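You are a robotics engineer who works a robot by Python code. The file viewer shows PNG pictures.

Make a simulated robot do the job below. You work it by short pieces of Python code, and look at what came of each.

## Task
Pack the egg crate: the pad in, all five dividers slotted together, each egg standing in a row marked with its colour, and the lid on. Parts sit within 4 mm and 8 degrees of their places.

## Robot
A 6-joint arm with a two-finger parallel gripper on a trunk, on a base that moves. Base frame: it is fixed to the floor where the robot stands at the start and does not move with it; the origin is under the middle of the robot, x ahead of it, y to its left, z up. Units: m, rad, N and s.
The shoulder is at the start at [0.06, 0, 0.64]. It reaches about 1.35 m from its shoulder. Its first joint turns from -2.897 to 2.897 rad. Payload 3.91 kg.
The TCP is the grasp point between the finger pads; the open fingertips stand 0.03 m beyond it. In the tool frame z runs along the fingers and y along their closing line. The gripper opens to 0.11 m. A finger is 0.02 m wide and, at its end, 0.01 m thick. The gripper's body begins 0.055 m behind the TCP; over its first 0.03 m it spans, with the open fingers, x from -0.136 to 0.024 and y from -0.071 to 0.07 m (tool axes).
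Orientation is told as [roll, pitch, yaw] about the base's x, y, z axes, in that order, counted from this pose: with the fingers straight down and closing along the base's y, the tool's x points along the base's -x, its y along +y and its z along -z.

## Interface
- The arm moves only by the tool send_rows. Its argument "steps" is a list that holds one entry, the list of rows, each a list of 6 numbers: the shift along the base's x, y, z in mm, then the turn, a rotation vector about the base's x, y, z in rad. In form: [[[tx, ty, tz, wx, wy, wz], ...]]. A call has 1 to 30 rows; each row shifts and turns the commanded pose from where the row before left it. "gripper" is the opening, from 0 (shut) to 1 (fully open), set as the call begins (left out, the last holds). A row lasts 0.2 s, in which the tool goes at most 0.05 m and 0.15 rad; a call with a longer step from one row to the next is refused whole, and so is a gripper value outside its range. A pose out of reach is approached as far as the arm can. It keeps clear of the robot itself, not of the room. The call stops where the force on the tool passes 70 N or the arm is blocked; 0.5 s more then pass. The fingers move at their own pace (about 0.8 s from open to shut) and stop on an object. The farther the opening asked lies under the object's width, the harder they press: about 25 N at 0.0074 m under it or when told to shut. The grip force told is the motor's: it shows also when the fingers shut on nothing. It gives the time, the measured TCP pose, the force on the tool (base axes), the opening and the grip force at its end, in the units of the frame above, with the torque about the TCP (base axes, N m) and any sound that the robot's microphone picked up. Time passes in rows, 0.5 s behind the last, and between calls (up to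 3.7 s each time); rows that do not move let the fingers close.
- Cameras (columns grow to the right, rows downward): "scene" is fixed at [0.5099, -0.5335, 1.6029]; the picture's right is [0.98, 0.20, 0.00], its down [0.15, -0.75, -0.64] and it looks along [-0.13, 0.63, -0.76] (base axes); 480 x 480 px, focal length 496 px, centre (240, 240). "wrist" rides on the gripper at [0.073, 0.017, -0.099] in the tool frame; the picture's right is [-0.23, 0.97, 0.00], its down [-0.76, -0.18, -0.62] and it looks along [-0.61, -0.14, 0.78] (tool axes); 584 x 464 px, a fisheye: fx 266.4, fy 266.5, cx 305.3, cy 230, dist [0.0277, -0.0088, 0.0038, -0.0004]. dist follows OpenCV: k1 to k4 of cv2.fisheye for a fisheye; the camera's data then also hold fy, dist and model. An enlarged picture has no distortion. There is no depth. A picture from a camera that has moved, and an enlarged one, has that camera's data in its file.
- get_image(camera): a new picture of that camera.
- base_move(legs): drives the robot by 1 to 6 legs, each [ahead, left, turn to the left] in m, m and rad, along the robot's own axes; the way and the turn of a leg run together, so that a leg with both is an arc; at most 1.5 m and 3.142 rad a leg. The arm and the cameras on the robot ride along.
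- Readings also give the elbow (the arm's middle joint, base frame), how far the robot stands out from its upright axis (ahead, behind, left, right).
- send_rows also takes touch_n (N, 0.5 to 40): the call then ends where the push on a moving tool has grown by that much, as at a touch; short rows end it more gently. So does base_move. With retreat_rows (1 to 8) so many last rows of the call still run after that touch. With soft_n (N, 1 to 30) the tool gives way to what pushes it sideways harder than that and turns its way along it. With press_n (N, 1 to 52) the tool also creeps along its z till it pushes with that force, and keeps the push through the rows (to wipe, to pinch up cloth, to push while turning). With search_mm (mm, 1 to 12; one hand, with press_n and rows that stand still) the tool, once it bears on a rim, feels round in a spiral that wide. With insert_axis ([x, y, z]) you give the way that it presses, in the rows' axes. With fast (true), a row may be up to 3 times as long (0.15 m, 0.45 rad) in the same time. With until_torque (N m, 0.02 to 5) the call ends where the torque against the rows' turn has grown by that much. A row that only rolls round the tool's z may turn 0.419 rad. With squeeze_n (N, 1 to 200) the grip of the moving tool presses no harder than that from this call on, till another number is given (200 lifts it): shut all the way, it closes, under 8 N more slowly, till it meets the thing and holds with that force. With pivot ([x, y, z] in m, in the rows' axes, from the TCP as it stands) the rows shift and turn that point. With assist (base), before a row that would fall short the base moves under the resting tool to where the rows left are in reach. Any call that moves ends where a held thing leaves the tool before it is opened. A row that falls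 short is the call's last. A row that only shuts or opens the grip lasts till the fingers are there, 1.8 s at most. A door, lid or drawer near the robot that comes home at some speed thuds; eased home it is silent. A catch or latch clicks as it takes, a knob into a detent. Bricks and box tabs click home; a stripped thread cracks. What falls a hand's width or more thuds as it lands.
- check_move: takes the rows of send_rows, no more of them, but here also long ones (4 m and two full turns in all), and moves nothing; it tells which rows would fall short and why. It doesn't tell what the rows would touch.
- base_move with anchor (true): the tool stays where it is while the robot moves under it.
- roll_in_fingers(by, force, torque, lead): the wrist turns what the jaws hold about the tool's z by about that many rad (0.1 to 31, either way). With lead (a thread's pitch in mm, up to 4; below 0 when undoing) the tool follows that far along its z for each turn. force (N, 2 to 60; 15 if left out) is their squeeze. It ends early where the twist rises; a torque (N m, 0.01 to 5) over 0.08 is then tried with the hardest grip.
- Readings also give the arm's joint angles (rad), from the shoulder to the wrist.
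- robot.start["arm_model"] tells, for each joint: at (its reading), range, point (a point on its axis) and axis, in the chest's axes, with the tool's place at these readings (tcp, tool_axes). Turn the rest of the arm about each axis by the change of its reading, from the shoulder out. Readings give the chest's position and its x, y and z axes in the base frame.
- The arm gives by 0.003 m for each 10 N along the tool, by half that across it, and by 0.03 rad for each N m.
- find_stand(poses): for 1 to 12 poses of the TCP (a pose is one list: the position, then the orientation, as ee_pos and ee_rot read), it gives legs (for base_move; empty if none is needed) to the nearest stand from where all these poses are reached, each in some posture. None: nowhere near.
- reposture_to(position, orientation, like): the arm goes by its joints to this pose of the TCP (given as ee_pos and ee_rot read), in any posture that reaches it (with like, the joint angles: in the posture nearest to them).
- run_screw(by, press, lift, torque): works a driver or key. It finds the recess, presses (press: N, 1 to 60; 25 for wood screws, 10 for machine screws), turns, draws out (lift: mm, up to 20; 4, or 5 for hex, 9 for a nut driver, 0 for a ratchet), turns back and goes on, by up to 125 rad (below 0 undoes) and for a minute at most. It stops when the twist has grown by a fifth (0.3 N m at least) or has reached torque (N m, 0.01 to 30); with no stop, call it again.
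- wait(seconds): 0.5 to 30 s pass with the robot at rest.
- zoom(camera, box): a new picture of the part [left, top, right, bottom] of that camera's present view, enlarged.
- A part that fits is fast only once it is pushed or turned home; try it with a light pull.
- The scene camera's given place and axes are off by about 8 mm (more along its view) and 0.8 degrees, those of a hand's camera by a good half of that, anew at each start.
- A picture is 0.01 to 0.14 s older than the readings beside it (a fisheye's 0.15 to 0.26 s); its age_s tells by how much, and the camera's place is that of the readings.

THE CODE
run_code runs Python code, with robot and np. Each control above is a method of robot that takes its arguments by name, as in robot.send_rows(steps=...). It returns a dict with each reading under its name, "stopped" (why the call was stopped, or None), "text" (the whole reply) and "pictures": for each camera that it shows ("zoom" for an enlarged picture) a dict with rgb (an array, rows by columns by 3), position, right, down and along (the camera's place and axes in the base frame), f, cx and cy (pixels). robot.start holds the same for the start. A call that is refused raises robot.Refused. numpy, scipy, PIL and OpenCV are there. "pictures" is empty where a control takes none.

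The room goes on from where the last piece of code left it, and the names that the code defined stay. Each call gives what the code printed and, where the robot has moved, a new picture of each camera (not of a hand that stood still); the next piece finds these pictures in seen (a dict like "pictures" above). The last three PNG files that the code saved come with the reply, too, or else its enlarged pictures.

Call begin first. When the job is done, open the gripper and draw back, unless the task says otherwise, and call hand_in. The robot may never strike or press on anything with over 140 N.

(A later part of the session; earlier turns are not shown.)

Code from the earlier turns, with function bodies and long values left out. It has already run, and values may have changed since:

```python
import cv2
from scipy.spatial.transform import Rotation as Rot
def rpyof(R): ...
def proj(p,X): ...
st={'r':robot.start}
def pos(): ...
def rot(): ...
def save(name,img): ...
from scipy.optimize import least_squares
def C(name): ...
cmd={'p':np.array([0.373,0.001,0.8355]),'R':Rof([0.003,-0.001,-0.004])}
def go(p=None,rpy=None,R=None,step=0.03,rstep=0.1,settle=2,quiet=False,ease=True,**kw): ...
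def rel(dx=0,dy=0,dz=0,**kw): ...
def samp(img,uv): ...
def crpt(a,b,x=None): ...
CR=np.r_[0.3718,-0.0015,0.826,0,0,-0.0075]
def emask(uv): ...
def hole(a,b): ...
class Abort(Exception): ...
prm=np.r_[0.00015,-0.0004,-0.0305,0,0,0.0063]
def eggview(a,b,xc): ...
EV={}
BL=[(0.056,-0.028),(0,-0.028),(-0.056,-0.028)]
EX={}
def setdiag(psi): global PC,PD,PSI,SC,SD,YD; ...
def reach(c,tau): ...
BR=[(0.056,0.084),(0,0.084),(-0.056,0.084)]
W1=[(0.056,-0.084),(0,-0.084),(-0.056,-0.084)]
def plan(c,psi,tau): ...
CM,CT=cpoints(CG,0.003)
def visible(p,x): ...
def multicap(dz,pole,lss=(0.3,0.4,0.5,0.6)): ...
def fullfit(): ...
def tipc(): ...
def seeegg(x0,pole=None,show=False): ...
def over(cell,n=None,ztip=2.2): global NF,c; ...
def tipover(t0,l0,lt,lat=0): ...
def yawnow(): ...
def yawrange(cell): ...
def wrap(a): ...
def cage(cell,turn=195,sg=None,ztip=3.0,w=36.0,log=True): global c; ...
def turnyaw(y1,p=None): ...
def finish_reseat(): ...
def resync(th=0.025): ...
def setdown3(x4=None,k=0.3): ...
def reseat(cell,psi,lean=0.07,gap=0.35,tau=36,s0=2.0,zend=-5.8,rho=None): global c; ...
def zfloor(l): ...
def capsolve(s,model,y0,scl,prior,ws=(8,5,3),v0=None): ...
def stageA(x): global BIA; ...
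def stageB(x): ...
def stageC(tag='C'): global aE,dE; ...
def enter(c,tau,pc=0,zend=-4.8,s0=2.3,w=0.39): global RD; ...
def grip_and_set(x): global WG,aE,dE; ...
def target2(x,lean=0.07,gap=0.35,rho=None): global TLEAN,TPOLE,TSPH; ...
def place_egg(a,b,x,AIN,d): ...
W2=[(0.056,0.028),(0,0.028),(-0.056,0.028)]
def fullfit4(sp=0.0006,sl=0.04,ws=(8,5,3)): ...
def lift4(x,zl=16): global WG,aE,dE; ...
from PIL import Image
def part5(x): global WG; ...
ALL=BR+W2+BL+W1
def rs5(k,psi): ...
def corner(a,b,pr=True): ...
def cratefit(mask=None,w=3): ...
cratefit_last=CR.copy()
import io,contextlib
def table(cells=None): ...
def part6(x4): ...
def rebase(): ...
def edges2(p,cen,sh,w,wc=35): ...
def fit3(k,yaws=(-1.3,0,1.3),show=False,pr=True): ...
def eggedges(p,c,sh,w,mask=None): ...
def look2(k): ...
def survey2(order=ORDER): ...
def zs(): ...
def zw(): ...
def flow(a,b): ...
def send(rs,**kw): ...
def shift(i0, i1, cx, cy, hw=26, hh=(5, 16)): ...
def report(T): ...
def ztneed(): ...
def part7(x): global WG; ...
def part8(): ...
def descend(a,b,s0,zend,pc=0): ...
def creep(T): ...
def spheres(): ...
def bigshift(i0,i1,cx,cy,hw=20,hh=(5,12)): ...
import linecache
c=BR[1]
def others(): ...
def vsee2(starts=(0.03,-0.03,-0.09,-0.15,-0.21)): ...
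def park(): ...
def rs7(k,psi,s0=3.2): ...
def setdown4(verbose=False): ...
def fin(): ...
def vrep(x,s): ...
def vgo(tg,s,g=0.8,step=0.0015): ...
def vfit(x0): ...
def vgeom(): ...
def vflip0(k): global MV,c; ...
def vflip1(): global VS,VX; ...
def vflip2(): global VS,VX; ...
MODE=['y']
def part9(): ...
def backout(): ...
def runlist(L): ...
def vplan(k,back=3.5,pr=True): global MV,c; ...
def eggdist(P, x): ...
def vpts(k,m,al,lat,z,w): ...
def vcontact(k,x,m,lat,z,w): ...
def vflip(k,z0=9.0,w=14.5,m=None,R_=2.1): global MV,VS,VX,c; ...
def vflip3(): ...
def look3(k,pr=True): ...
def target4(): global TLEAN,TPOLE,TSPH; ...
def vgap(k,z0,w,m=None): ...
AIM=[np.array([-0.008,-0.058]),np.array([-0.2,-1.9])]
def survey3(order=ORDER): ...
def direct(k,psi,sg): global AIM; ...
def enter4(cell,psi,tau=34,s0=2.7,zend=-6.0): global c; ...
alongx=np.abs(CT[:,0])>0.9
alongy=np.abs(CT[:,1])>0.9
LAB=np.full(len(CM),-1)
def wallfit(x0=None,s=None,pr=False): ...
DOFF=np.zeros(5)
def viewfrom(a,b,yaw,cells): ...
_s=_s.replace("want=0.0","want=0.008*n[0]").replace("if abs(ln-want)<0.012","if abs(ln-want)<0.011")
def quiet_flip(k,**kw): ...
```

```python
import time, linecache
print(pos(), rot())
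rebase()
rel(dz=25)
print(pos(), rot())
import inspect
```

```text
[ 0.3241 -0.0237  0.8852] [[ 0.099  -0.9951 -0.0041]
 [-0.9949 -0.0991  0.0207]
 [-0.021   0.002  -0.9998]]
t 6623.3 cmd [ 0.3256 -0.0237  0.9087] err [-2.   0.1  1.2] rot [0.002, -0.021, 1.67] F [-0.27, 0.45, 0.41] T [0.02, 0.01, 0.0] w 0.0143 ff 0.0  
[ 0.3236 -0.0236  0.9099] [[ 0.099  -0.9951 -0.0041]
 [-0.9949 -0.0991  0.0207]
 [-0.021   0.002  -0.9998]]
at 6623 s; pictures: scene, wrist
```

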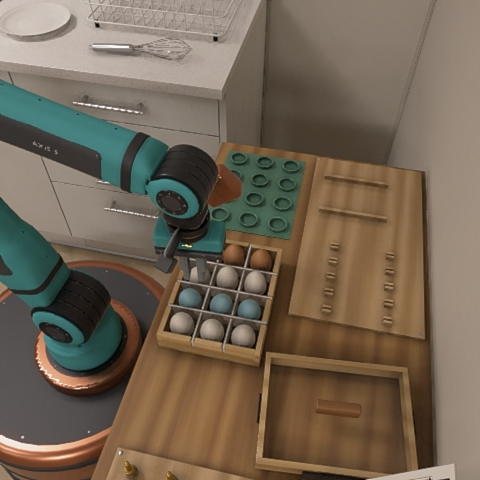

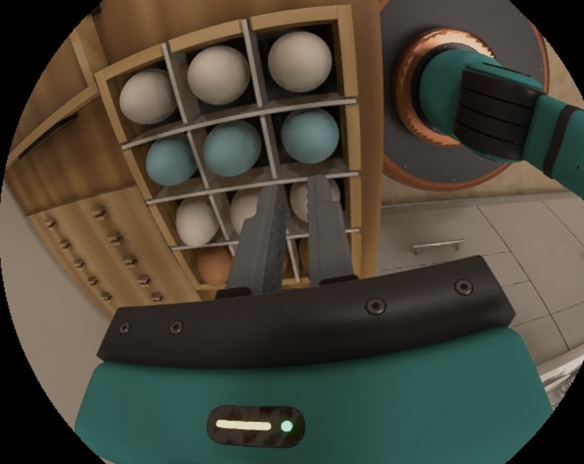

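```python
go([0.33,-0.02,0.925],[0,0,0],step=0.02,rstep=0.13,quiet=True)
print(EX[W2[2]])
```

```text
[-0.0563  0.0319 -0.0096  0.0211  0.0287  0.165  -0.0296  0.1005]
at 6627 s; pictures: scene, wrist
```

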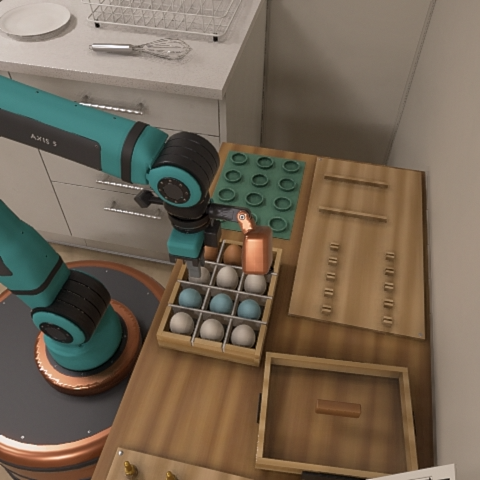

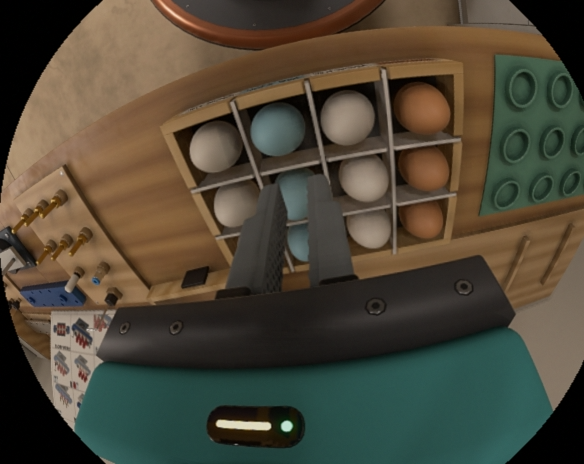

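```python
look3(W2[2])
t0=time.time(); survey3(); print(time.time()-t0)
```

```text
(-0.056, 0.028) off [ 0.4 -3.4] 3.5 lean [ 0.042 -0.297] deg 17.2 (was 17.3 ) dil -0.3 dz [ 0.3  0.2 -0.8] inl 211 214
   sphere [ 0.3 -0.6] pole [-0.5  4.7]
 7.3 -> (0.056, 0.084) off [-0.8  4.3] 4.4 lean [-0.027  0.129] deg 7.6 (was 7.3 ) dil 0.4 dz [ 0.4  0.3 -1.2] inl 196 209
 8.0 -> (0, 0.084) off [-0.6  5. ] 5.0 lean [-0.001  0.149] deg 8.5 (was 8.6 ) dil 0.5 dz [-0.3 -0.3 -0.3] inl 190 201
 8.3 -> (-0.056, 0.084) off [1.4 4.5] 4.7 lean [0.059 0.137] deg 8.6 (was 8.4 ) dil -0.0 dz [ 0.9  0.2 -0.6] inl 199 212
 9.1 -> (0.056, 0.028) off [-1.   4.5] 4.6 lean [-0.037  0.159] deg 9.3 (was 9.1 ) dil 0.8 dz [-0.5 -0.7 -1.3] inl 193 201
 7.6 -> (0, 0.028) off [-0.7  4.2] 4.3 lean [-0.014  0.137] deg 7.9 (was 7.8 ) dil 0.2 dz [ 0.2  0.4 -0.1] inl 194 206
17.2 -> (-0.056, 0.028) off [ 0.5 -3.4] 3.4 lean [ 0.042 -0.296] deg 17.1 (was 17.2 ) dil -0.2 dz [ 0.3  0.1 -1. ] inl 209 215
 6.6 -> (0.056, -0.028) off [-0.1 -3.2] 3.2 lean [ 0.003 -0.12 ] deg 6.9 (was 7.3 ) dil 0.3 dz [ 0.5  0.1 -0.1] inl 202 214
 9.2 -> (0, -0.028) off [ 3.2 -2.2] 3.8 lean [ 0.138 -0.098] deg 9.7 (was 9.8 ) dil 0.2 dz [-0.1 -0.1  0.4] inl 212 214
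10.1 -> (-0.056, -0.028) off [-2.3 -3.4] 4.1 lean [-0.104 -0.161] deg 11.0 (was 11.0 ) dil -0.0 dz [0.4 0.3 0.8] inl 206 215
 4.5 -> (0.056, -0.084) off [ 0.7 -2.5] 2.6 lean [ 0.03  -0.073] deg 4.5 (was 5.0 ) dil 0.4 dz [ 1.   0.1 -0.4] inl 208 215
 7.5 -> (0, -0.084) off [-1.1 -3.4] 3.5 lean [-0.045 -0.135] deg 8.2 (was 8.3 ) dil 0.3 dz [-0.3  0.1 -0. ] inl 207 212
 6.8 -> (-0.056, -0.084) off [-1.5 -1.5] 2.1 lean [-0.111 -0.055] deg 7.1 (was 7.8 ) dil -0.9 dz [ 1.8  3.1 -6.3] inl 196 214
spheres [[0.0, 2.2], [-0.1, 2.9], [1.3, 2.7], [-0.4, 2.1], [-0.3, 2.3], [0.3, -0.6], [-0.1, -2.7], [1.7, -1.7], [-1.2, -2.0], [0.2, -2.5], [-0.9, -2.5], [-0.6, -1.2]]
poles [[0.5, -0.2], [-0.1, 0.2], [0.2, 0.2], [0.3, -0.8], [-0.0, -0.2], [-0.5, 4.7], [-0.2, -0.5], [-0.7, 0.1], [0.6, 0.9], [-0.4, -1.2], [-0.1, -0.0], [1.4, -0.2]]
369.3112418651581
at 6718 s; pictures: scene, wrist, m.png
```

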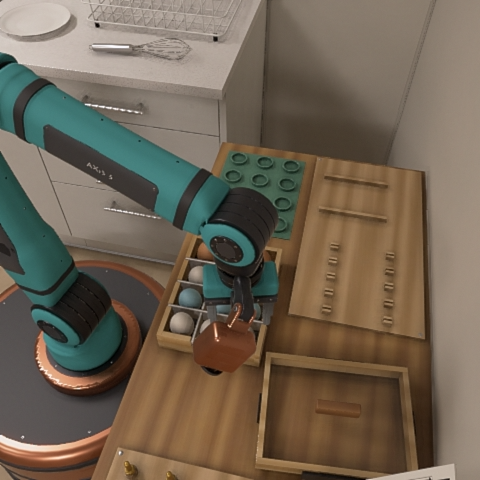

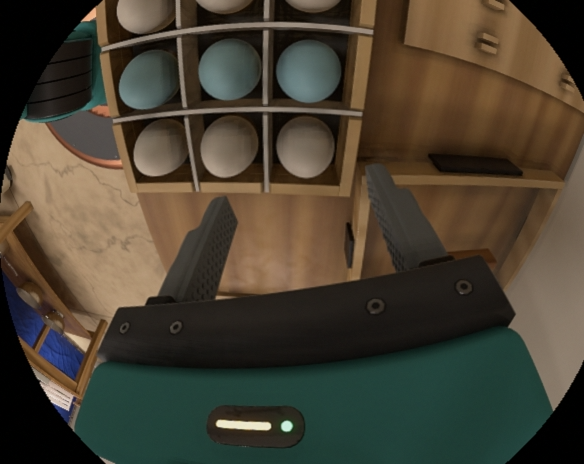

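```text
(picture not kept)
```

```python
for k in (W2[2],BL[2],BL[1]):
    for p_ in (45,135):
        print(k,p_,plan(k,np.radians(p_),np.radians(34)))
print(prm)
```

```text
(-0.056, 0.028) 45 (array([-4.4,  2.5]), array([-0.24,  0.18]), array([ 0. , 11.6]), (0, 0.028), 'every row is in reach')
(-0.056, 0.028) 135 (array([2.5, 4.4]), array([0.18, 0.24]), array([0. , 8.7]), (0, 0.028), 'would fall short: row ')
(-0.056, -0.028) 45 (array([-1.4,  4.6]), array([-0.04,  0.19]), array([0. , 6.2]), (-0.056, 0.028), 'every row is in reach')
(-0.056, -0.028) 135 (array([4.6, 1.4]), array([0.19, 0.04]), array([0. , 4.6]), (-0.056, 0.028), 'would fall short: row ')
(0, -0.028) 45 (array([-4.6, -0.8]), array([-0.17, -0.03]), array([0. , 7.8]), (0.056, -0.028), 'every row is in reach')
(0, -0.028) 135 (array([-0.8,  4.6]), array([-0.03,  0.17]), array([ 0. , 10.2]), (-0.056, -0.028), 'would fall short: row ')
[-0.0001  0.0006 -0.0319  0.      0.      0.004 ]
at 6718 s; pictures: scene, wrist
```

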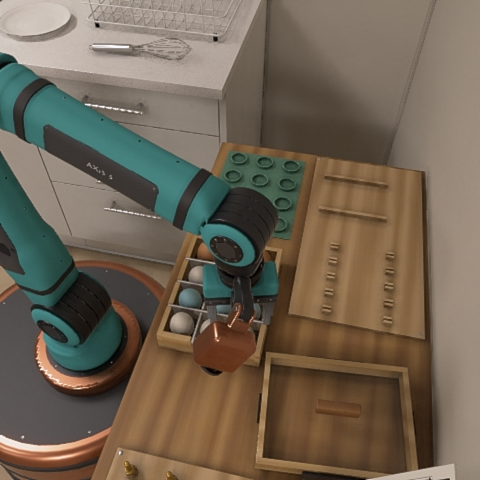

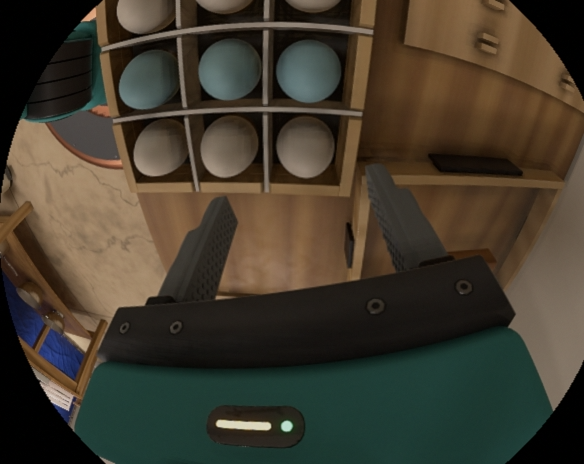

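```python
src=inspect.getsource(vflip)
src=src.replace("""        lm,ln=x[6:]@m,x[6:]@n
        if lm>-0.08: break""","""        lm,ln=x[6:]@m,x[6:]@n;vcheck(x,s)
        if lm>-0.08: break""")
src=src.replace("""pl=(x[:2]-h)*1000-28.5*x[6:];want=0.008*n[0]""","""pl=(x[:2]-h)*1000-28.5*x[6:];want=0.008*n[0];vcheck(x,s)""")
src=src.replace("""        if lm>0.012 and (i or lm>0.03): break
        d=max(0,-lm)/kk+np.clip((R_-pm)/18/kk*0.7,1.2,2.2);""","""        vcheck(x,s)
        if lm>0.012 and (i or lm>0.03): break
        d=min(7.0,max(0,-lm)/kk+np.clip((R_-pm)/18/kk*0.7,1.2,2.2));""")
def vcheck(x,s):
    global VX,VS
    n=np.array([-MV[1],MV[0]])
    if vfit.q[0]<45 or abs(x[6:]@n)>0.11 or np.hypot(*x[6:])>0.3 or abs(s[0])>40:
        VX,VS=(x if vfit.q[0]>=45 else EX[c].copy()),s;save('m',vfit.im);print('   !! lost',vfit.q,np.round(x[6:],3));raise Abort('lost')
linecache.cache['vflip_src']=(len(src),None,src.splitlines(True),'vflip_src')
exec(compile(src,'vflip_src','exec'),globals())
print(src.count('vcheck'))
go([0.372,0.0,0.93],[0,0,0],step=0.02,rstep=0.13,quiet=True)
for k in (W2[2],BL[2],BL[1]):
    print(k,plan(k,np.radians(135),np.radians(34)))
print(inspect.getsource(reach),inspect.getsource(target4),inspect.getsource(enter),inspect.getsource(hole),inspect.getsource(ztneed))
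```

```text
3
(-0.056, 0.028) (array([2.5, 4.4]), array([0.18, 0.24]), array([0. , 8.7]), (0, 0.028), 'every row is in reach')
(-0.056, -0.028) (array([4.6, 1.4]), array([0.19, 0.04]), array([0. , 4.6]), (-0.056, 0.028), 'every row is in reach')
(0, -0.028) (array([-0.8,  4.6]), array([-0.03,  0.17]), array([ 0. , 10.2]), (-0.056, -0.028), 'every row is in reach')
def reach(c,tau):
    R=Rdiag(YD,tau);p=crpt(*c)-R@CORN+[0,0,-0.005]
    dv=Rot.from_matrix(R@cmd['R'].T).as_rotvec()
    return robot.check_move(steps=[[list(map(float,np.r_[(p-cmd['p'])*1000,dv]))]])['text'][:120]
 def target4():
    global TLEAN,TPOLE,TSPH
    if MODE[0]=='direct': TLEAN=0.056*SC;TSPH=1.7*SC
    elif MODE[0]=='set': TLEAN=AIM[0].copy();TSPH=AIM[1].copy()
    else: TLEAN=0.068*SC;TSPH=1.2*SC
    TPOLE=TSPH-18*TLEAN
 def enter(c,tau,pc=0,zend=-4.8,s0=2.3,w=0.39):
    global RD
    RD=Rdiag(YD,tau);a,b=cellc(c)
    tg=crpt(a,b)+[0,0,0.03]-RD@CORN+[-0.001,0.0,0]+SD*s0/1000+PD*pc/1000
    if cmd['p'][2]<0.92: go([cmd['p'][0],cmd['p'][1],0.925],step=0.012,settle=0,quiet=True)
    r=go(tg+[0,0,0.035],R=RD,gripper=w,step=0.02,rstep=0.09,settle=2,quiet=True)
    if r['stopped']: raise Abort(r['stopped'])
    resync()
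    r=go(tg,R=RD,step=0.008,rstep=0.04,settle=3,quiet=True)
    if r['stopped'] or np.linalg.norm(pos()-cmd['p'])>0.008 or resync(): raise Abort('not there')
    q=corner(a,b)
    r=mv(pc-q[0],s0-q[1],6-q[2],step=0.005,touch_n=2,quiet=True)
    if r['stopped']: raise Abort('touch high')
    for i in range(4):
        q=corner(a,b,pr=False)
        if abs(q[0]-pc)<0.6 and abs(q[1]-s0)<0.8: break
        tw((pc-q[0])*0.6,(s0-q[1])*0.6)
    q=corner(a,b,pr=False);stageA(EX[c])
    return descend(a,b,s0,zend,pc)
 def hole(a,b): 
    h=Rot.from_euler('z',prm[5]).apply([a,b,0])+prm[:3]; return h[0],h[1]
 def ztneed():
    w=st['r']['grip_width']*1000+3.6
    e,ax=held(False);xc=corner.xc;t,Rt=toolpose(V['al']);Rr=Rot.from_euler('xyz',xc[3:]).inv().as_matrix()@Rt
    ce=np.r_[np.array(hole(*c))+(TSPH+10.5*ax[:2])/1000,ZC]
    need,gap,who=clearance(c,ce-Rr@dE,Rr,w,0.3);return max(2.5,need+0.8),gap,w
at 6721 s; pictures: scene, wrist
```

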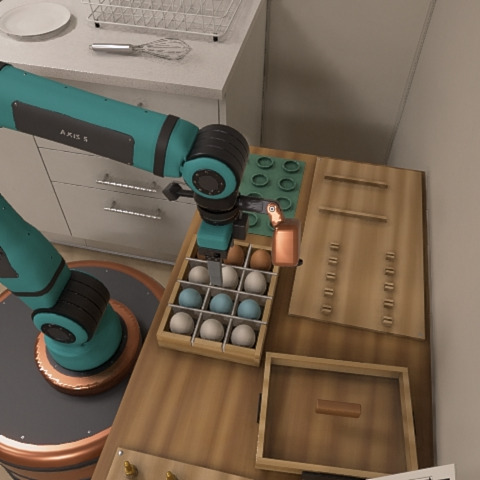

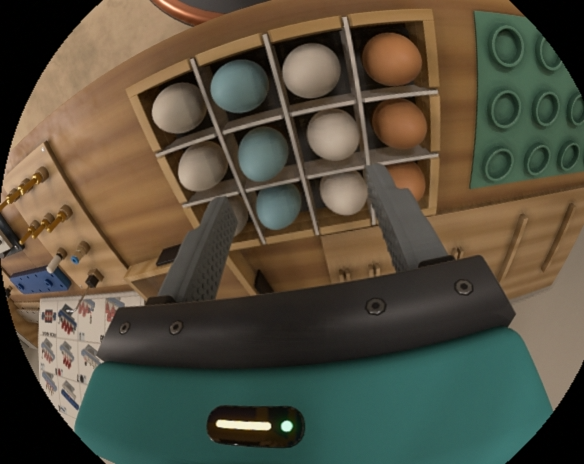

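```python
def direct2(k,psi,ln=0.046,rr=None):
    global AIM
    psi_=np.radians(psi);sc=-np.array([np.cos(psi_),np.sin(psi_)])
    if rr is None: rr=2.25 if k in BL else 2.1
    AIM=[np.array([0.006,-ln])+0.012*sc,np.array([0.1,-rr])]
    MODE[0]='set';t0=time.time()
    try: rs7(k,psi);ok=True
    except Abort as e_:
        print('ABORT',e_);ok=False
        if str(e_)=='shallow': backout()
    print('   wall',round(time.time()-t0),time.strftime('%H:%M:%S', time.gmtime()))
    if ok: Image.new('RGB',(8,8)).save('m.png')
    return ok
direct2(W2[2],135)
```

```text
== (-0.056, 0.028) 135
section [2.5 4.4] lean [0.18 0.24]
   corner p,s,z [ 4.  -2.  31.3] crate [ 0.3709 -0.0025  0.8249 -0.0027]
   A bias p,z [ 0.21 -0.31] (17, 30)
   in [[0.9, 3.0, 1.2], [0.1, 2.8, -1.8], [0.5, 3.1, -6.8, 'S', [0.3, 0.1, 0.3]]] 0.0431
   B sphere [-0.16  0.86] was [0.23 0.66] lean [0.156 0.274] was [0.179 0.239] (21, 28)
   w 0.0372 0.0372 6.0 [-0.53, -0.3, -0.43]
   full: shift p,s,z [0.05 0.05 0.31] lean change p,s [-0.007  0.041] inl 65 70
   full: shift p,s,z [0.02 0.07 0.06] lean change p,s [-0.003 -0.001] inl 62 72
   zt 7.2 gap 7.7 tries 4 off xy [0.27 0.16] z 7.4 lean [ 0.02  -0.054]
(-0.056, 0.028) off [-1.6 -3. ] 3.4 lean [-0.071 -0.111] deg 7.6 (was 7.8 ) dil 0.7 dz [-0.3 -1. ] inl 136 143
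   sphere [-0.6 -2.2] pole [ 0.7 -0.2]
   creep px [0.0, 0.1, 0.0, 0.0, 0.0, 1.0, -0.1, 0.0, -0.0, 0.1, 0.0, -0.1] median 0.0 crate [0. 0.]
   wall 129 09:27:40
at 6773 s; pictures: scene, wrist, m.png
```

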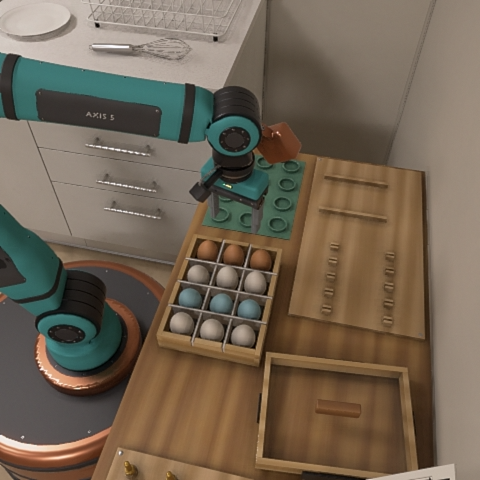

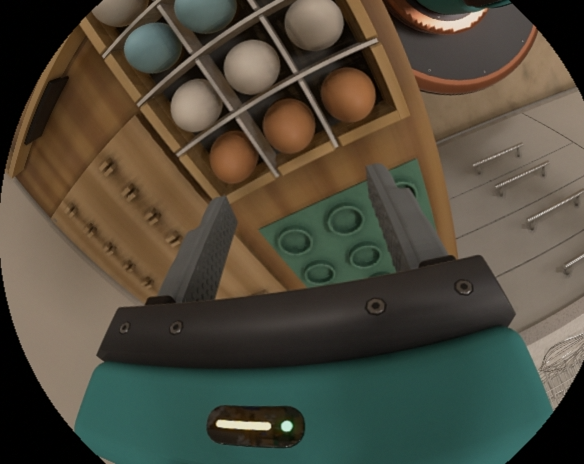

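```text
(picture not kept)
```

```python
direct2(BL[2],45) and direct2(BL[1],135)
```

```text
== (-0.056, -0.028) 45
section [-1.4  4.6] lean [-0.04  0.19]
   corner p,s,z [ 1.4  6.5 31.6] crate [ 0.3701 -0.002   0.8269 -0.0016]
   A bias p,z [-0.39  0.25] (30, 32)
   in [[-0.5, 3.4, 0.7], [0.6, 4.2, -2.6], [0.2, 3.3, -6.2, 'S', [0.4, 0.6, -0.3]]] 0.0399
   B sphere [0.62 2.25] was [-0.57  2.3 ] lean [0.006 0.204] was [-0.041  0.187] (27, 31)
   w 0.0372 0.0372 6.1 [-0.26, 0.19, -0.21]
   full: shift p,s,z [ 0.15 -0.48 -0.02] lean change p,s [-0.031  0.023] inl 68 72
   full: shift p,s,z [0.   0.04 0.02] lean change p,s [0.001 0.001] inl 66 72
   zt 4.5 gap 3.5 tries 13 off xy [-0.41  0.3 ] z 5.2 lean [-0.004 -0.054]
(-0.056, -0.028) off [-0.5 -3. ] 3.0 lean [ 0.006 -0.072] deg 4.2 (was 4.4 ) dil 0.4 dz [ 0.4 -0.7] inl 136 143
   sphere [-0.5 -2.6] pole [-0.6 -1.3]
   creep px [-0.0, 0.0, 0.0, 0.0, 0.0, 0.0, -0.0, -0.0, 0.9, -0.8, 0.0, -0.0] median 0.0 crate [0. 0.]
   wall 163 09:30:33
== (0, -0.028) 135
section [-0.8  4.6] lean [-0.03  0.17]
   corner p,s,z [ 2.8 -1.4 32.2] crate [ 0.3716 -0.0032  0.8258  0.0006]
   A bias p,z [0.38 0.58] (27, 30)
   in [[-0.2, 2.9, 0.6], [1.3, 3.5, -1.9], [1.0, 3.8, -3.1, 'S', [0.6, 1.1, -0.3]], [-0.4, 3.3, -5.0, 'S', [0.0, 0.2, 0.9]], [0.0, 3.6, -5.3, 'S', [-0.2, -0.5, 0.7]]] 0.0429
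   B sphere [0.2  2.26] was [-0.04  2.43] lean [-0.028  0.155] was [-0.028  0.167] (13, 29)
   w 0.0387 0.0387 5.9 [-0.15, -0.59, -0.23]
   full: shift p,s,z [ 0.8  -1.02 -0.25] lean change p,s [-0.082  0.037] inl 60 72
   full: shift p,s,z [0.01 0.05 0.07] lean change p,s [0.    0.003] inl 59 66
   zt 6.8 gap 4.7 tries 8 off xy [-0.21 -0.18] z 7.0 lean [ 0.019 -0.052]
(0, -0.028) off [ 0.7 -2.7] 2.8 lean [ 0.011 -0.076] deg 4.4 (was 4.6 ) dil 0.4 dz [0.5 0.1] inl 135 140
   sphere [ 0.6 -2.4] pole [ 0.4 -1. ]
   creep px [-0.1, -0.1, 0.1, -0.3, -0.2, 0.1, 0.0, 0.9, -0.6, -0.9, -0.9, -0.8] median -0.15000000000000002 crate [0.  0.1]
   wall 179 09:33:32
at 6895 s; pictures: scene, wrist, m.png
```

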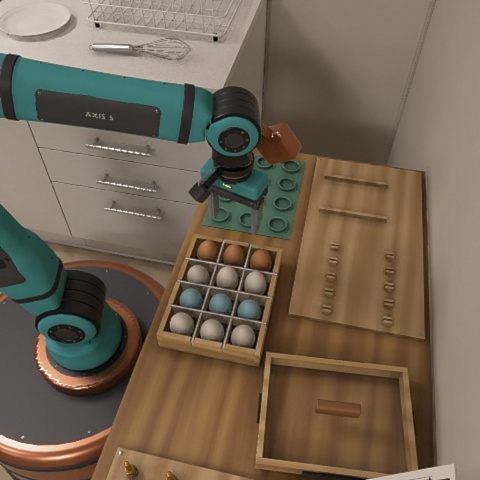

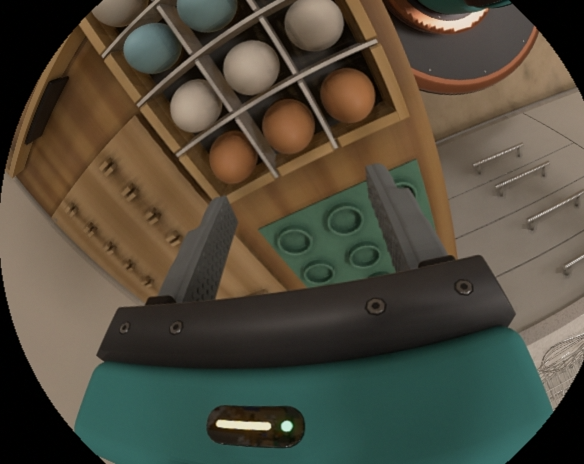

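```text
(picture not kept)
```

```python
go([0.372,0.0,0.93],[0,0,0],step=0.02,rstep=0.13,quiet=True)
for k in (W1[1],W1[2],BL[0],W2[2]):
    for p_ in (45,135): print(k,p_,plan(k,np.radians(p_),np.radians(34)))
for k in (BR[0],BR[1],BR[2],W2[0],W2[1]):
    for p_ in (-45,-135): print(k,p_,plan(k,np.radians(p_),np.radians(34)))
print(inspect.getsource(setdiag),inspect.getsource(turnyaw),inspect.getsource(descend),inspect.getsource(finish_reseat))
```

```text
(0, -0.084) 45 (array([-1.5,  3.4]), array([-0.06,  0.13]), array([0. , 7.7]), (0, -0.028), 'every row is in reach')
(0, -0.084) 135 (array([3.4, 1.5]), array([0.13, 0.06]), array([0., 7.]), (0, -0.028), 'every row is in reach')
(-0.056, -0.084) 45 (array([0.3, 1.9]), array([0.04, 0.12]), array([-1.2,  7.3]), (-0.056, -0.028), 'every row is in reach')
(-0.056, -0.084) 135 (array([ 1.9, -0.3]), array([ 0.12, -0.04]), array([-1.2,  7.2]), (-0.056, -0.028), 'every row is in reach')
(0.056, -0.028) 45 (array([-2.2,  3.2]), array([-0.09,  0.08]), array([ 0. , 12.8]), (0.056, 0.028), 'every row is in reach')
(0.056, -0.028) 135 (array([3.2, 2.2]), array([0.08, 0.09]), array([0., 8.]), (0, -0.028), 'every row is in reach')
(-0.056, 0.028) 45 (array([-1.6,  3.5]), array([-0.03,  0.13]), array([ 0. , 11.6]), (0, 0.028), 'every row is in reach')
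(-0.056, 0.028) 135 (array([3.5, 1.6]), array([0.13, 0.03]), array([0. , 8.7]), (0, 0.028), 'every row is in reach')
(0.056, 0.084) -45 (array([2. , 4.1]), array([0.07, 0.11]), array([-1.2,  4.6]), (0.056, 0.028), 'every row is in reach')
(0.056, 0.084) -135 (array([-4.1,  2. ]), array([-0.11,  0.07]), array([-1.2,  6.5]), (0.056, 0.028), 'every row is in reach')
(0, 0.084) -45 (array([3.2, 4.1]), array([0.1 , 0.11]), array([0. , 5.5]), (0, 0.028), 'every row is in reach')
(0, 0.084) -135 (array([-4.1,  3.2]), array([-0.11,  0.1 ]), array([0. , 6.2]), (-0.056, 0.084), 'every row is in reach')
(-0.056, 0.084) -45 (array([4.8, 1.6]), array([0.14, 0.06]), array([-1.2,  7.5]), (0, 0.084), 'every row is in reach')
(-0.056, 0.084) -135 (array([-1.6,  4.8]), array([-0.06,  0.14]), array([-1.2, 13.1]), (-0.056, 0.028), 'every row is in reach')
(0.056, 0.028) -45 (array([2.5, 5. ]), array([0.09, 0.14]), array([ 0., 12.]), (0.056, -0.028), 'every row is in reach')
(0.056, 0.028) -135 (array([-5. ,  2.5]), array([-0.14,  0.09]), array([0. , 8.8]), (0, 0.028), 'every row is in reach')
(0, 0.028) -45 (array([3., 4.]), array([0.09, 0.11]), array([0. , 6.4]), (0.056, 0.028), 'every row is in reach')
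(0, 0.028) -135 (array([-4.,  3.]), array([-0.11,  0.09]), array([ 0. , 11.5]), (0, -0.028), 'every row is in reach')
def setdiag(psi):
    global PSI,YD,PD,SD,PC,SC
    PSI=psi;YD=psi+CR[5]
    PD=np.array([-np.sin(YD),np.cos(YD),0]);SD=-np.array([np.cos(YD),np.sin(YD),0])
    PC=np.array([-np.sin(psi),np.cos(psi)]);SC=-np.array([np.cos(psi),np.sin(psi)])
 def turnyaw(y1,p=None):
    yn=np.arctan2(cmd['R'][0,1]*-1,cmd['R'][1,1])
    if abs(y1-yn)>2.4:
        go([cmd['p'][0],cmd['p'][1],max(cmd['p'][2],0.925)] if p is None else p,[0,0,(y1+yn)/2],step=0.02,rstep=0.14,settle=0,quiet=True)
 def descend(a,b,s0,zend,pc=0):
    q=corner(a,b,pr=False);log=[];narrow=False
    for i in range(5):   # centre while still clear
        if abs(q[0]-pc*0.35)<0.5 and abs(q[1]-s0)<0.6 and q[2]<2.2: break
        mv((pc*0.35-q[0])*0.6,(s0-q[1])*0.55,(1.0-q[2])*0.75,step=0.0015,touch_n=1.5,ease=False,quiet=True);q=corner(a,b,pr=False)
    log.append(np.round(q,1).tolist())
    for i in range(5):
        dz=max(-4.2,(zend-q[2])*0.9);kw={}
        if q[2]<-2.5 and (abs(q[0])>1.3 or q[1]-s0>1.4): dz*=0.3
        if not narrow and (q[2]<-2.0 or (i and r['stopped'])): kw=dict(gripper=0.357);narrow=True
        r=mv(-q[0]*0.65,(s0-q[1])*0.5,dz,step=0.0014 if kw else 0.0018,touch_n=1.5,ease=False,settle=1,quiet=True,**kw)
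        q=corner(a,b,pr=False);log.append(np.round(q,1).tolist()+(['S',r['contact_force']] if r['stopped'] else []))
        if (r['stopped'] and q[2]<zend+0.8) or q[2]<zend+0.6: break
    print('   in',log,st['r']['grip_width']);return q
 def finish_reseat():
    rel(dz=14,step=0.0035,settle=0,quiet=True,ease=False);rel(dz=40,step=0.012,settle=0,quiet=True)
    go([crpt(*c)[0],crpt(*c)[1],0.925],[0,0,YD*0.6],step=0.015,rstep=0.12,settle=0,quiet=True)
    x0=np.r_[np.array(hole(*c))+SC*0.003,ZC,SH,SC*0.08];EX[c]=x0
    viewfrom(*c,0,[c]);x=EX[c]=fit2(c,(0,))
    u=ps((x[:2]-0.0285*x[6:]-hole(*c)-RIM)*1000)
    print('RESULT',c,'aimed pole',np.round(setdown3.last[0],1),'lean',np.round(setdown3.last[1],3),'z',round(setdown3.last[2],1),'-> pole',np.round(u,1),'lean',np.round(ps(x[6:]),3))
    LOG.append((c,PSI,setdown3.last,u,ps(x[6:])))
at 6898 s; pictures: scene, wrist
```

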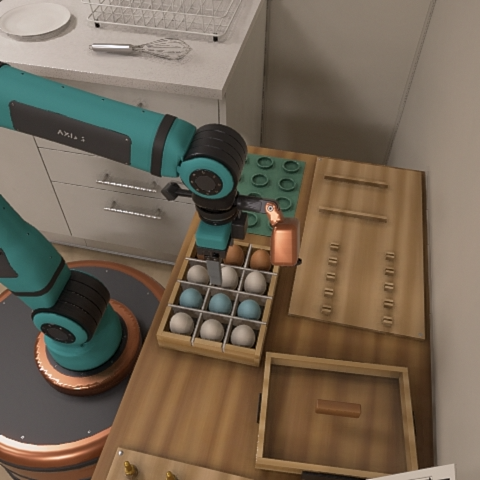

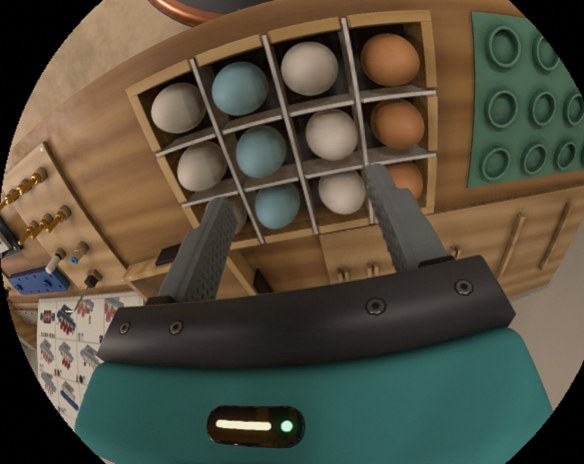

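```python
direct2(W1[1],45) and direct2(W1[2],45) and direct2(BL[0],45)
```

```text
== (0, -0.084) 45
section [-1.5  3.4] lean [-0.06  0.13]
   resync [ 0.023 -0.014  0.001]
ABORT not there
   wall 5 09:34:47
at 6904 s; pictures: scene, wrist
```

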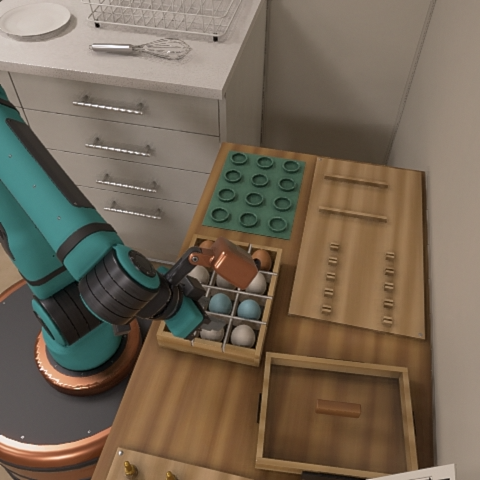

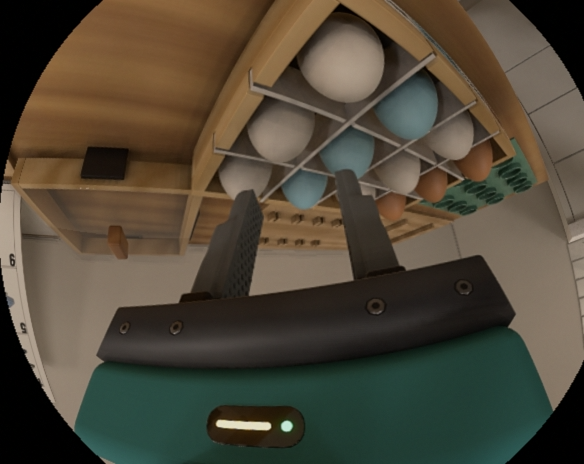

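```python
print(st['r']['text']); print(cmd['p'],pos()); print([ (j['range']) for j in robot.start['arm_model']['joints']] if 'joints' in robot.start['arm_model'] else robot.start['arm_model'])
```

```text
t: 6904.2
ee_pos: [0.3593, -0.0968, 0.8878]
ee_rot: [0.008, -0.619, 0.778]
contact_force: [0.2, -0.3, -0.2]
mean force: [0.19, 0.18, -0.05]
wrist_torque: [0.03, -0.03, 0.01]
grip_width: 0.044
finger_force: 0.0
joint angles: [0.599, -0.44, 0.0, 2.353, 0.663, 1.19, -1.623]
elbow: [-0.1639, 0.118, 1.1943]
joints allow a turn about the tool's z of: [4.538, -1.396]
robot x, y, heading: [-0.0499, 0.0041, -0.002]
stands out: [0.506, 0.305, 0.305, 0.305]
chest position: [0.0092, -0.0017, 0.64]
chest axes: [[1.0, -0.0018, -0.0009], [0.0018, 1.0, -0.0001], [0.0009, 0.0001, 1.0]]
[ 0.3616 -0.0969  0.8865] [ 0.3593 -0.0968  0.8878]
{'at': [-1.09048, -0.0857, 0.0, 1.74323, -0.00017, 1.48301, 1.08856], 'range': [[-2.86234, 2.86234], [-1.46608, 2.05949], [0.0, 0.0], [0.03491, 2.56563], [-2.86234, 2.86234], [-2.00713, 2.00713], [-3.00197, 3.00197]], 'point': [[-0.0008, -0.0007, -0.1494], [-0.0011, -0.0009, 0.0006], [-0.0084, -0.0147, 0.1778], [-0.0043, -0.006, 0.5952], [0.0781, 0.1522, 0.6265], [0.2495, 0.481, 0.5951], [0.2496, 0.4812, 0.5251]], 'axis': [[0.0017, 0.0015, -1.0], [-0.8868, 0.4621, -0.0008], [0.0, 0.0, 0.0], [-0.8868, 0.4621, -0.0008], [0.4605, 0.8836, -0.0844], [-0.8868, 0.4621, -0.0011], [0.0024, 0.0023, -1.0]], 'slides': [False, False, False, False, False, False, False], 'tcp': [0.25, 0.4815, 0.3901], 'tool_axes': [[-1.0, -0.002, -0.0024], [-0.002, 1.0, 0.0023], [0.0024, 0.0023, -1.0]]}
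at 6904 s; pictures: none, as the robot has not moved
```

```python
rel(dz=40,step=0.01,quiet=True)
direct2(W1[1],45) and direct2(W1[2],45) and direct2(BL[0],45)
```

```text
== (0, -0.084) 45
section [-1.5  3.4] lean [-0.06  0.13]
   corner p,s,z [ 1.3  5.1 31.7] crate [ 0.371  -0.0043  0.8271 -0.0027]
   A bias p,z [-0.42  0.06] (22, 30)
   in [[-0.3, 3.3, 1.6], [-0.9, 2.8, -1.7], [0.1, 2.9, -5.9]] 0.0428
   B sphere [-0.17  2.35] was [-1.15  2.36] lean [-0.022  0.123] was [-0.064  0.127] (19, 31)
   w 0.0377 0.0377 6.8 [0.21, 0.42, -0.67]
   full: shift p,s,z [0.4  0.67 0.31] lean change p,s [-0.053  0.051] inl 70 71
   full: shift p,s,z [ 0.02  0.02 -0.  ] lean change p,s [-0.001 -0.003] inl 65 71
   zt 3.3 gap 4.0 tries 11 off xy [-0.09 -0.05] z 4.3 lean [ 0.    -0.058]
(0, -0.084) off [ 0.5 -2.8] 2.9 lean [-0.002 -0.084] deg 4.8 (was 5.1 ) dil 0.5 dz [ 0.7 -0.3] inl 144 144
   sphere [ 0.3 -2.5] pole [ 0.4 -1. ]
   creep px [0.0, 0.0, 0.0, 0.1, 0.1, 0.0, -0.0, -0.0, -0.2, 0.0, 0.0, 0.1] median 0.0 crate [0. 0.]
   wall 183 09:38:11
== (-0.056, -0.084) 45
section [0.3 1.9] lean [0.04 0.12]
   corner p,s,z [-0.7  6.7 31.8] crate [ 0.3698 -0.0034  0.8258 -0.0041]
   A bias p,z [-0.75  0.18] (22, 27)
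   in [[0.3, 3.0, 1.4], [-0.6, 3.0, -2.3], [0.4, 3.0, -5.3], [0.3, 3.0, -5.9]] 0.0402
   B sphere [0.02 1.41] was [-0.46  1.27] lean [0.051 0.145] was [0.04  0.117] (21, 31)
   w 0.0384 0.0384 7.4 [-0.26, -0.11, -0.58]
   full: shift p,s,z [0.51 1.45 0.86] lean change p,s [-0.037  0.024] inl 67 71
   full: shift p,s,z [0.03 0.1  0.09] lean change p,s [0.003 0.005] inl 70 71
   zt 6.8 gap 3.7 tries 4 off xy [ 0.27 -0.06] z 6.5 lean [ 0.001 -0.05 ]
(-0.056, -0.084) off [ 0.2 -2. ] 2.0 lean [-0.05 -0.04] deg 3.7 (was 4.1 ) dil -1.7 dz [ 4.8 -6.2] inl 129 144
   sphere [ 0.6 -1.9] pole [ 1.5 -1.2]
   creep px [-0.0, -0.0, 0.0, 0.0, -0.0, -0.1, -0.0, 0.0, 0.1, -0.0, -1.0, -1.1] median 0.0 crate [0. 0.]
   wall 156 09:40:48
== (0.056, -0.028) 45
section [-2.2  3.2] lean [-0.09  0.08]
   corner p,s,z [ 0.   5.3 31.7] crate [ 0.3703 -0.0035  0.8267  0.0007]
   A bias p,z [-0.56 -0.38] (30, 31)
   in [[-0.4, 3.7, 1.6], [0.2, 3.6, -2.7, 'S', [0.6, 0.9, -0.2]], [0.5, 4.5, -4.9], [0.2, 3.3, -5.3], [-1.1, 3.3, -6.1]] 0.0399
   B sphere [-1.06  1.65] was [-1.8   1.98] lean [-0.044  0.12 ] was [-0.087  0.083] (29, 31)
   w 0.0375 0.0375 6.2 [-0.24, 0.13, -0.26]
   full: shift p,s,z [0.15 0.22 0.34] lean change p,s [-0.011  0.03 ] inl 59 71
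   full: shift p,s,z [0.01 0.14 0.11] lean change p,s [0.005 0.01 ] inl 64 72
   zt 2.9 gap 10.6 tries 5 off xy [0.22 0.15] z 2.2 lean [-0.002 -0.053]
(0.056, -0.028) off [ 0.8 -3.2] 3.3 lean [ 0.009 -0.085] deg 4.9 (was 5.0 ) dil 0.8 dz [-0.3 -0.5] inl 139 144
   sphere [ 0.8 -3.1] pole [ 0.6 -1.5]
   creep px [0.0, 0.0, 0.0, 0.0, 0.0, 0.0, -0.0, -0.0, 0.0, 0.1, 0.1, 1.4] median 0.0 crate [0. 0.]
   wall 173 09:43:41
at 7064 s; pictures: scene, wrist, m.png
```

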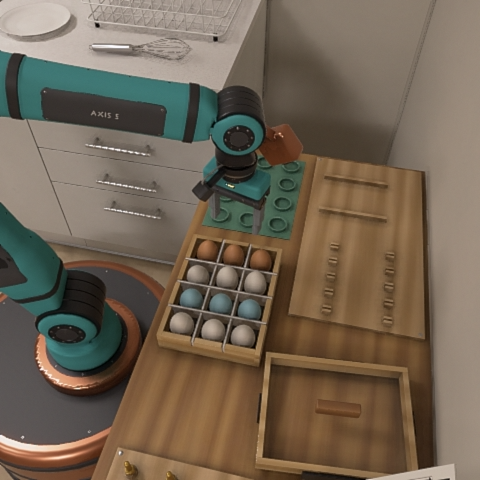

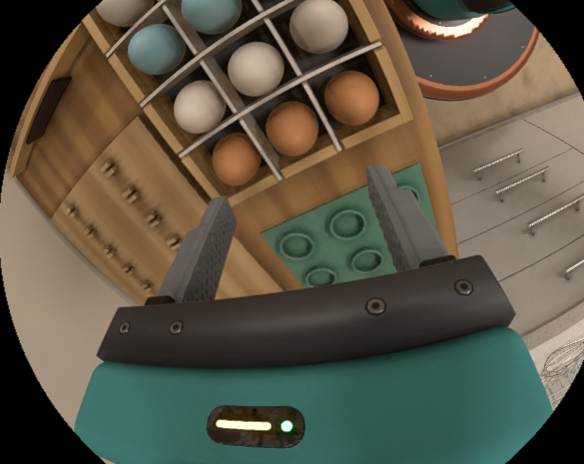

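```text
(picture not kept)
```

```python
go([0.372,0.05,0.93],[0,0,0],step=0.02,rstep=0.13,quiet=True,settle=0)
survey3([W2[0],W2[1],W2[2],BR[2],BR[1],BR[0]])
for k in (W2[0],W2[1],BR[0],BR[1],BR[2]): print(k,vgap(k,9.0,14.5))
```

```text
7.6 -> (0.056, 0.084) off [-0.8  4.2] 4.3 lean [-0.024  0.135] deg 7.8 (was 7.5 ) dil 0.4 dz [ 0.6  0.4 -1.4] inl 205 215
 8.5 -> (0, 0.084) off [-0.7  4.9] 5.0 lean [-0.001  0.155] deg 8.9 (was 9.0 ) dil 0.2 dz [ 0.1  0.1 -0. ] inl 198 206
 8.6 -> (-0.056, 0.084) off [1.3 4.3] 4.5 lean [0.059 0.148] deg 9.1 (was 9.0 ) dil 0.2 dz [ 0.   0.3 -0.9] inl 207 216
 9.3 -> (0.056, 0.028) off [-1.1  4.4] 4.5 lean [-0.029  0.172] deg 10.0 (was 9.8 ) dil 0.2 dz [ 0.3  0.2 -0.6] inl 196 205
 7.9 -> (0, 0.028) off [-0.5  4. ] 4.1 lean [-0.007  0.143] deg 8.2 (was 8.1 ) dil 0.5 dz [-0.2 -0.4 -0.6] inl 195 206
 7.6 -> (-0.056, 0.028) off [-2.4 -3.3] 4.1 lean [-0.107 -0.151] deg 10.6 (was 10.7 ) dil -0.0 dz [0.2 0.  0.6] inl 204 213
spheres [[-0.1, 2.0], [-0.2, 2.7], [1.2, 2.4], [-0.5, 1.8], [-0.2, 2.0], [-1.0, -2.0], [0.8, -3.1], [0.6, -2.4], [-0.5, -2.6], [0.2, -2.5], [0.3, -2.5], [0.6, -1.9]]
poles [[0.4, -0.4], [-0.2, -0.1], [0.1, -0.3], [0.0, -1.3], [-0.0, -0.6], [0.9, 0.7], [0.6, -1.5], [0.4, -1.0], [-0.6, -1.3], [-0.4, -1.2], [0.4, -1.0], [1.5, -1.2]]
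(0.056, 0.028) (-26.8, 4.8)
(0, 0.028) (-26.3, 7.0)
(0.056, 0.084) (-26.0, 21.3)
(0, 0.084) (-27.2, 22.9)
(-0.056, 0.084) (-27.2, 15.6)
at 7109 s; pictures: scene, wrist, m.png
```

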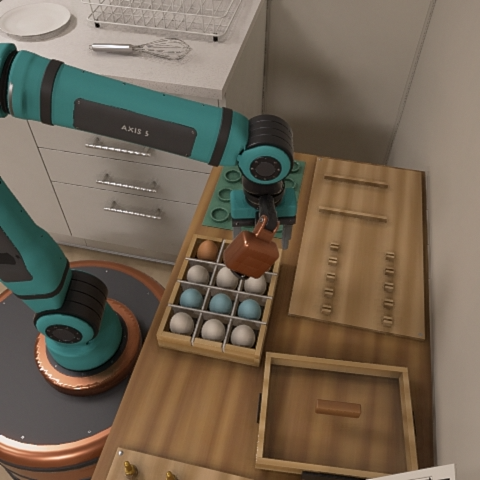

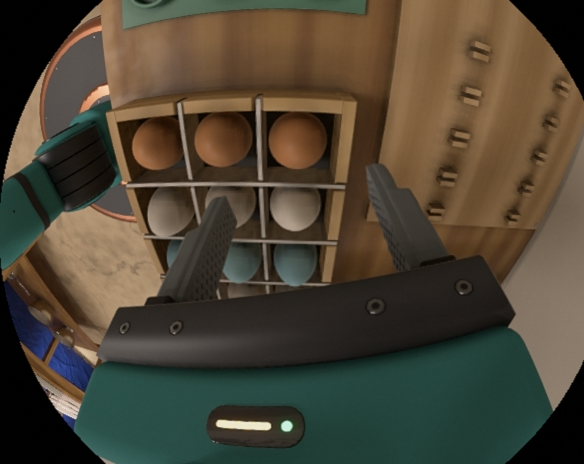

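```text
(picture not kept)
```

```python
quiet_flip(W2[0])
```

```text
== (0.056, 0.028) m [ 0.17 -0.99] pole 1.2 -0.2 contact -26.8 gap 4.8
   V [-19.9   0.1  10.1] sphere [ 1.  -0.2] lean [-0.034  0.004] pole [ 1.6 -0.3] (66, 71) [ 0.1  0.  -0.1]
   pushed 2.7
   V [-17.5  -0.1  10.1] sphere [ 2.8 -0. ] lean [0.034 0.012] pole [ 2.2 -0.2] (60, 62) [-0.2 -0.1  0.1]
(0.056, 0.028) off [ 0.  -2.1] 2.1 lean [-0.003 -0.056] deg 3.2 (was 3.3 ) dil 0.9 dz [-0.2 -0.8] inl 141 143
   sphere [ 0.3 -2.3] pole [ 0.4 -1.3]
   creep px [0.0, 0.0, 0.0, 1.1, 0.0, 0.0, 0.0, 0.0, 0.1, 0.0, 0.1, -0.1] median 0.0 crate [0. 0.]
at 7151 s; pictures: scene, wrist, m.png
```

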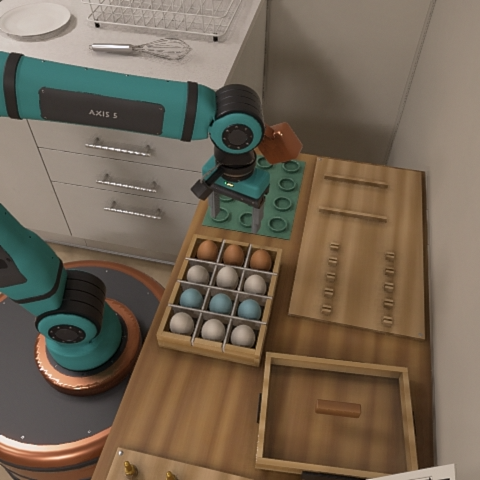

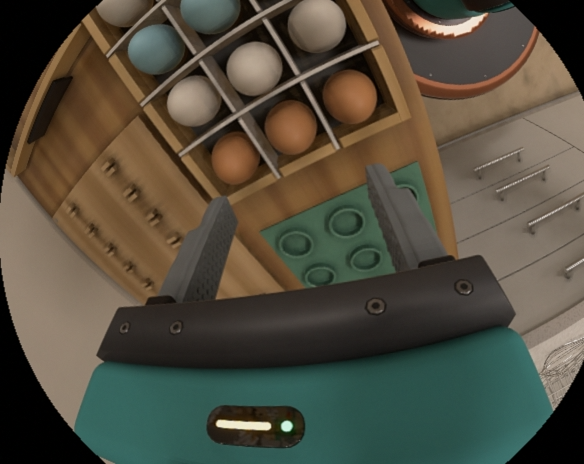

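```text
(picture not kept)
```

```python
quiet_flip(W2[1])
```

```text
== (0, 0.028) m [ 0.05 -1.  ] pole 0.6 -0.1 contact -26.3 gap 7.0
   V [-22.1   0.2   9.7] sphere [-0.4 -0.2] lean [-0.058  0.012] pole [ 0.6 -0.4] (67, 70) [-0.   0.3  0.1]
   pushed 4.8
   V [-17.4   0.6  11.1] sphere [ 2.5 -0.2] lean [0.075 0.011] pole [ 1.2 -0.4] (60, 62) [ 0.1 -0.3 -0.1]
(0, 0.028) off [ 0.2 -2.8] 2.9 lean [ 0.01  -0.091] deg 5.2 (was 5.3 ) dil 0.9 dz [-0.6 -0.6] inl 136 139
   sphere [ 0.4 -2.4] pole [ 0.2 -0.8]
   creep px [0.0, 0.0, 0.0, 0.0, 1.0, 0.0, -0.0, 0.0, 0.0, 0.0, 0.1, -0.0] median 0.0 crate [0. 0.]
at 7192 s; pictures: scene, wrist, m.png
```

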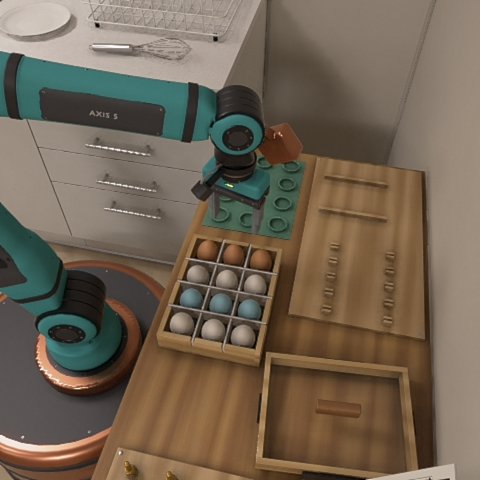

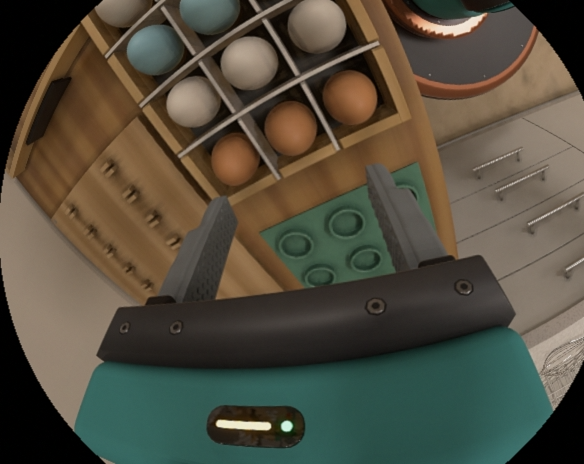

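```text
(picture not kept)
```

```python
quiet_flip(BR[1]) and quiet_flip(BR[0])
```

```text
== (0, 0.084) m [ 0.01 -1.  ] pole 0.1 -0.2 contact -27.2 gap 22.9
   V [-21.2  -0.1  10.9] sphere [-0.8 -0.3] lean [-0.078  0.003] pole [ 0.6 -0.3] (66, 70) [-0.1  0.   0.2]
   pushed 5.7
   V [-14.7   0.7  12.9] sphere [2.3 1.5] lean [0.083 0.073] pole [0.8 0.2] (56, 60) [ 0.2  0.2 -0.1]
(0, 0.084) off [ 2.3 -2.2] 3.2 lean [ 0.087 -0.093] deg 7.3 (was 7.5 ) dil 0.7 dz [-0.  -0.4] inl 135 141
   sphere [ 1.9 -1.7] pole [ 0.3 -0. ]
   creep px [0.0, 0.1, 0.0, -0.0, 0.0, 0.0, -0.0, -0.0, 0.0, 0.0, 0.0, 0.0] median 0.0 crate [0. 0.]
== (0.056, 0.084) m [ 0.18 -0.98] pole 0.5 0.3 contact -26.0 gap 21.3
   V [-22.6   0.4   9.2] sphere [ 0.1 -0.1] lean [-0.054 -0.003] pole [ 1.1 -0.1] (64, 70) [-0.2  0.1  0.3]
   pushed 4.2
   V [-18.3   0.2   9.2] sphere [ 2.5 -1. ] lean [ 0.054 -0.039] pole [ 1.5 -0.3] (57, 61) [-0.2  0.   0.3]
(0.056, 0.084) off [-1.4 -2.1] 2.5 lean [-0.051 -0.074] deg 5.1 (was 5.1 ) dil 0.4 dz [ 0.5 -0.4] inl 128 141
   sphere [-0.3 -2.1] pole [ 0.6 -0.8]
   creep px [-1.9, 0.0, 0.0, 0.1, -0.0, 0.0, -0.1, -0.0, 0.0, 0.0, 0.0, 0.0] median 0.0 crate [0. 0.]
at 7272 s; pictures: scene, wrist, m.png
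```

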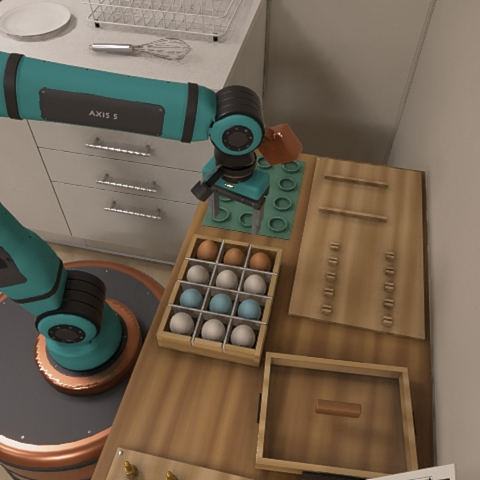

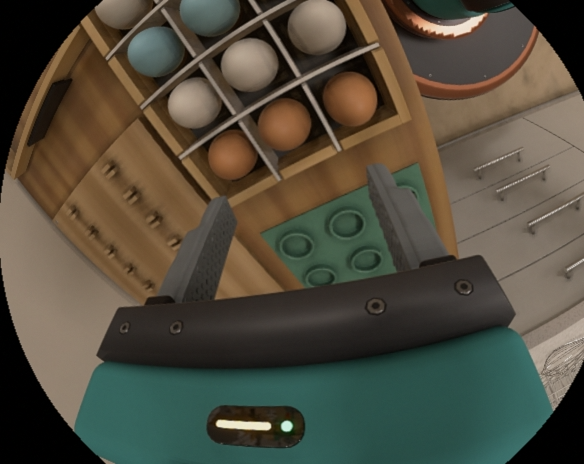

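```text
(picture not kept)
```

```python
quiet_flip(BR[2])
```

```text
== (-0.056, 0.084) m [-0.37 -0.93] pole 0.2 0.2 contact -27.2 gap 21.2
   V [-17.3  -1.   12.3] sphere [ 1.5 -1.1] lean [ 0.009 -0.065] pole [1.3 0.1] (64, 68) [-0.1 -0.1  0.1]
   pushed 1.3
   V [-16.5   0.1  11.5] sphere [ 1.8 -0.4] lean [ 0.033 -0.039] pole [1.3 0.3] (65, 69) [ 0.  -0.1 -0. ]
(-0.056, 0.084) off [-1.6 -1. ] 1.9 lean [-0.042 -0.018] deg 2.6 (was 2.5 ) dil 1.0 dz [-0.2 -1.4] inl 133 143
   sphere [-0.7 -1.2] pole [ 0.  -0.9]
   creep px [0.1, 0.0, -7.0, 0.0, -0.0, -0.1, -0.0, 0.0, 0.1, 0.0, 0.0, -0.0] median 0.0 crate [0. 0.]
at 7315 s; pictures: scene, wrist, m.png
```

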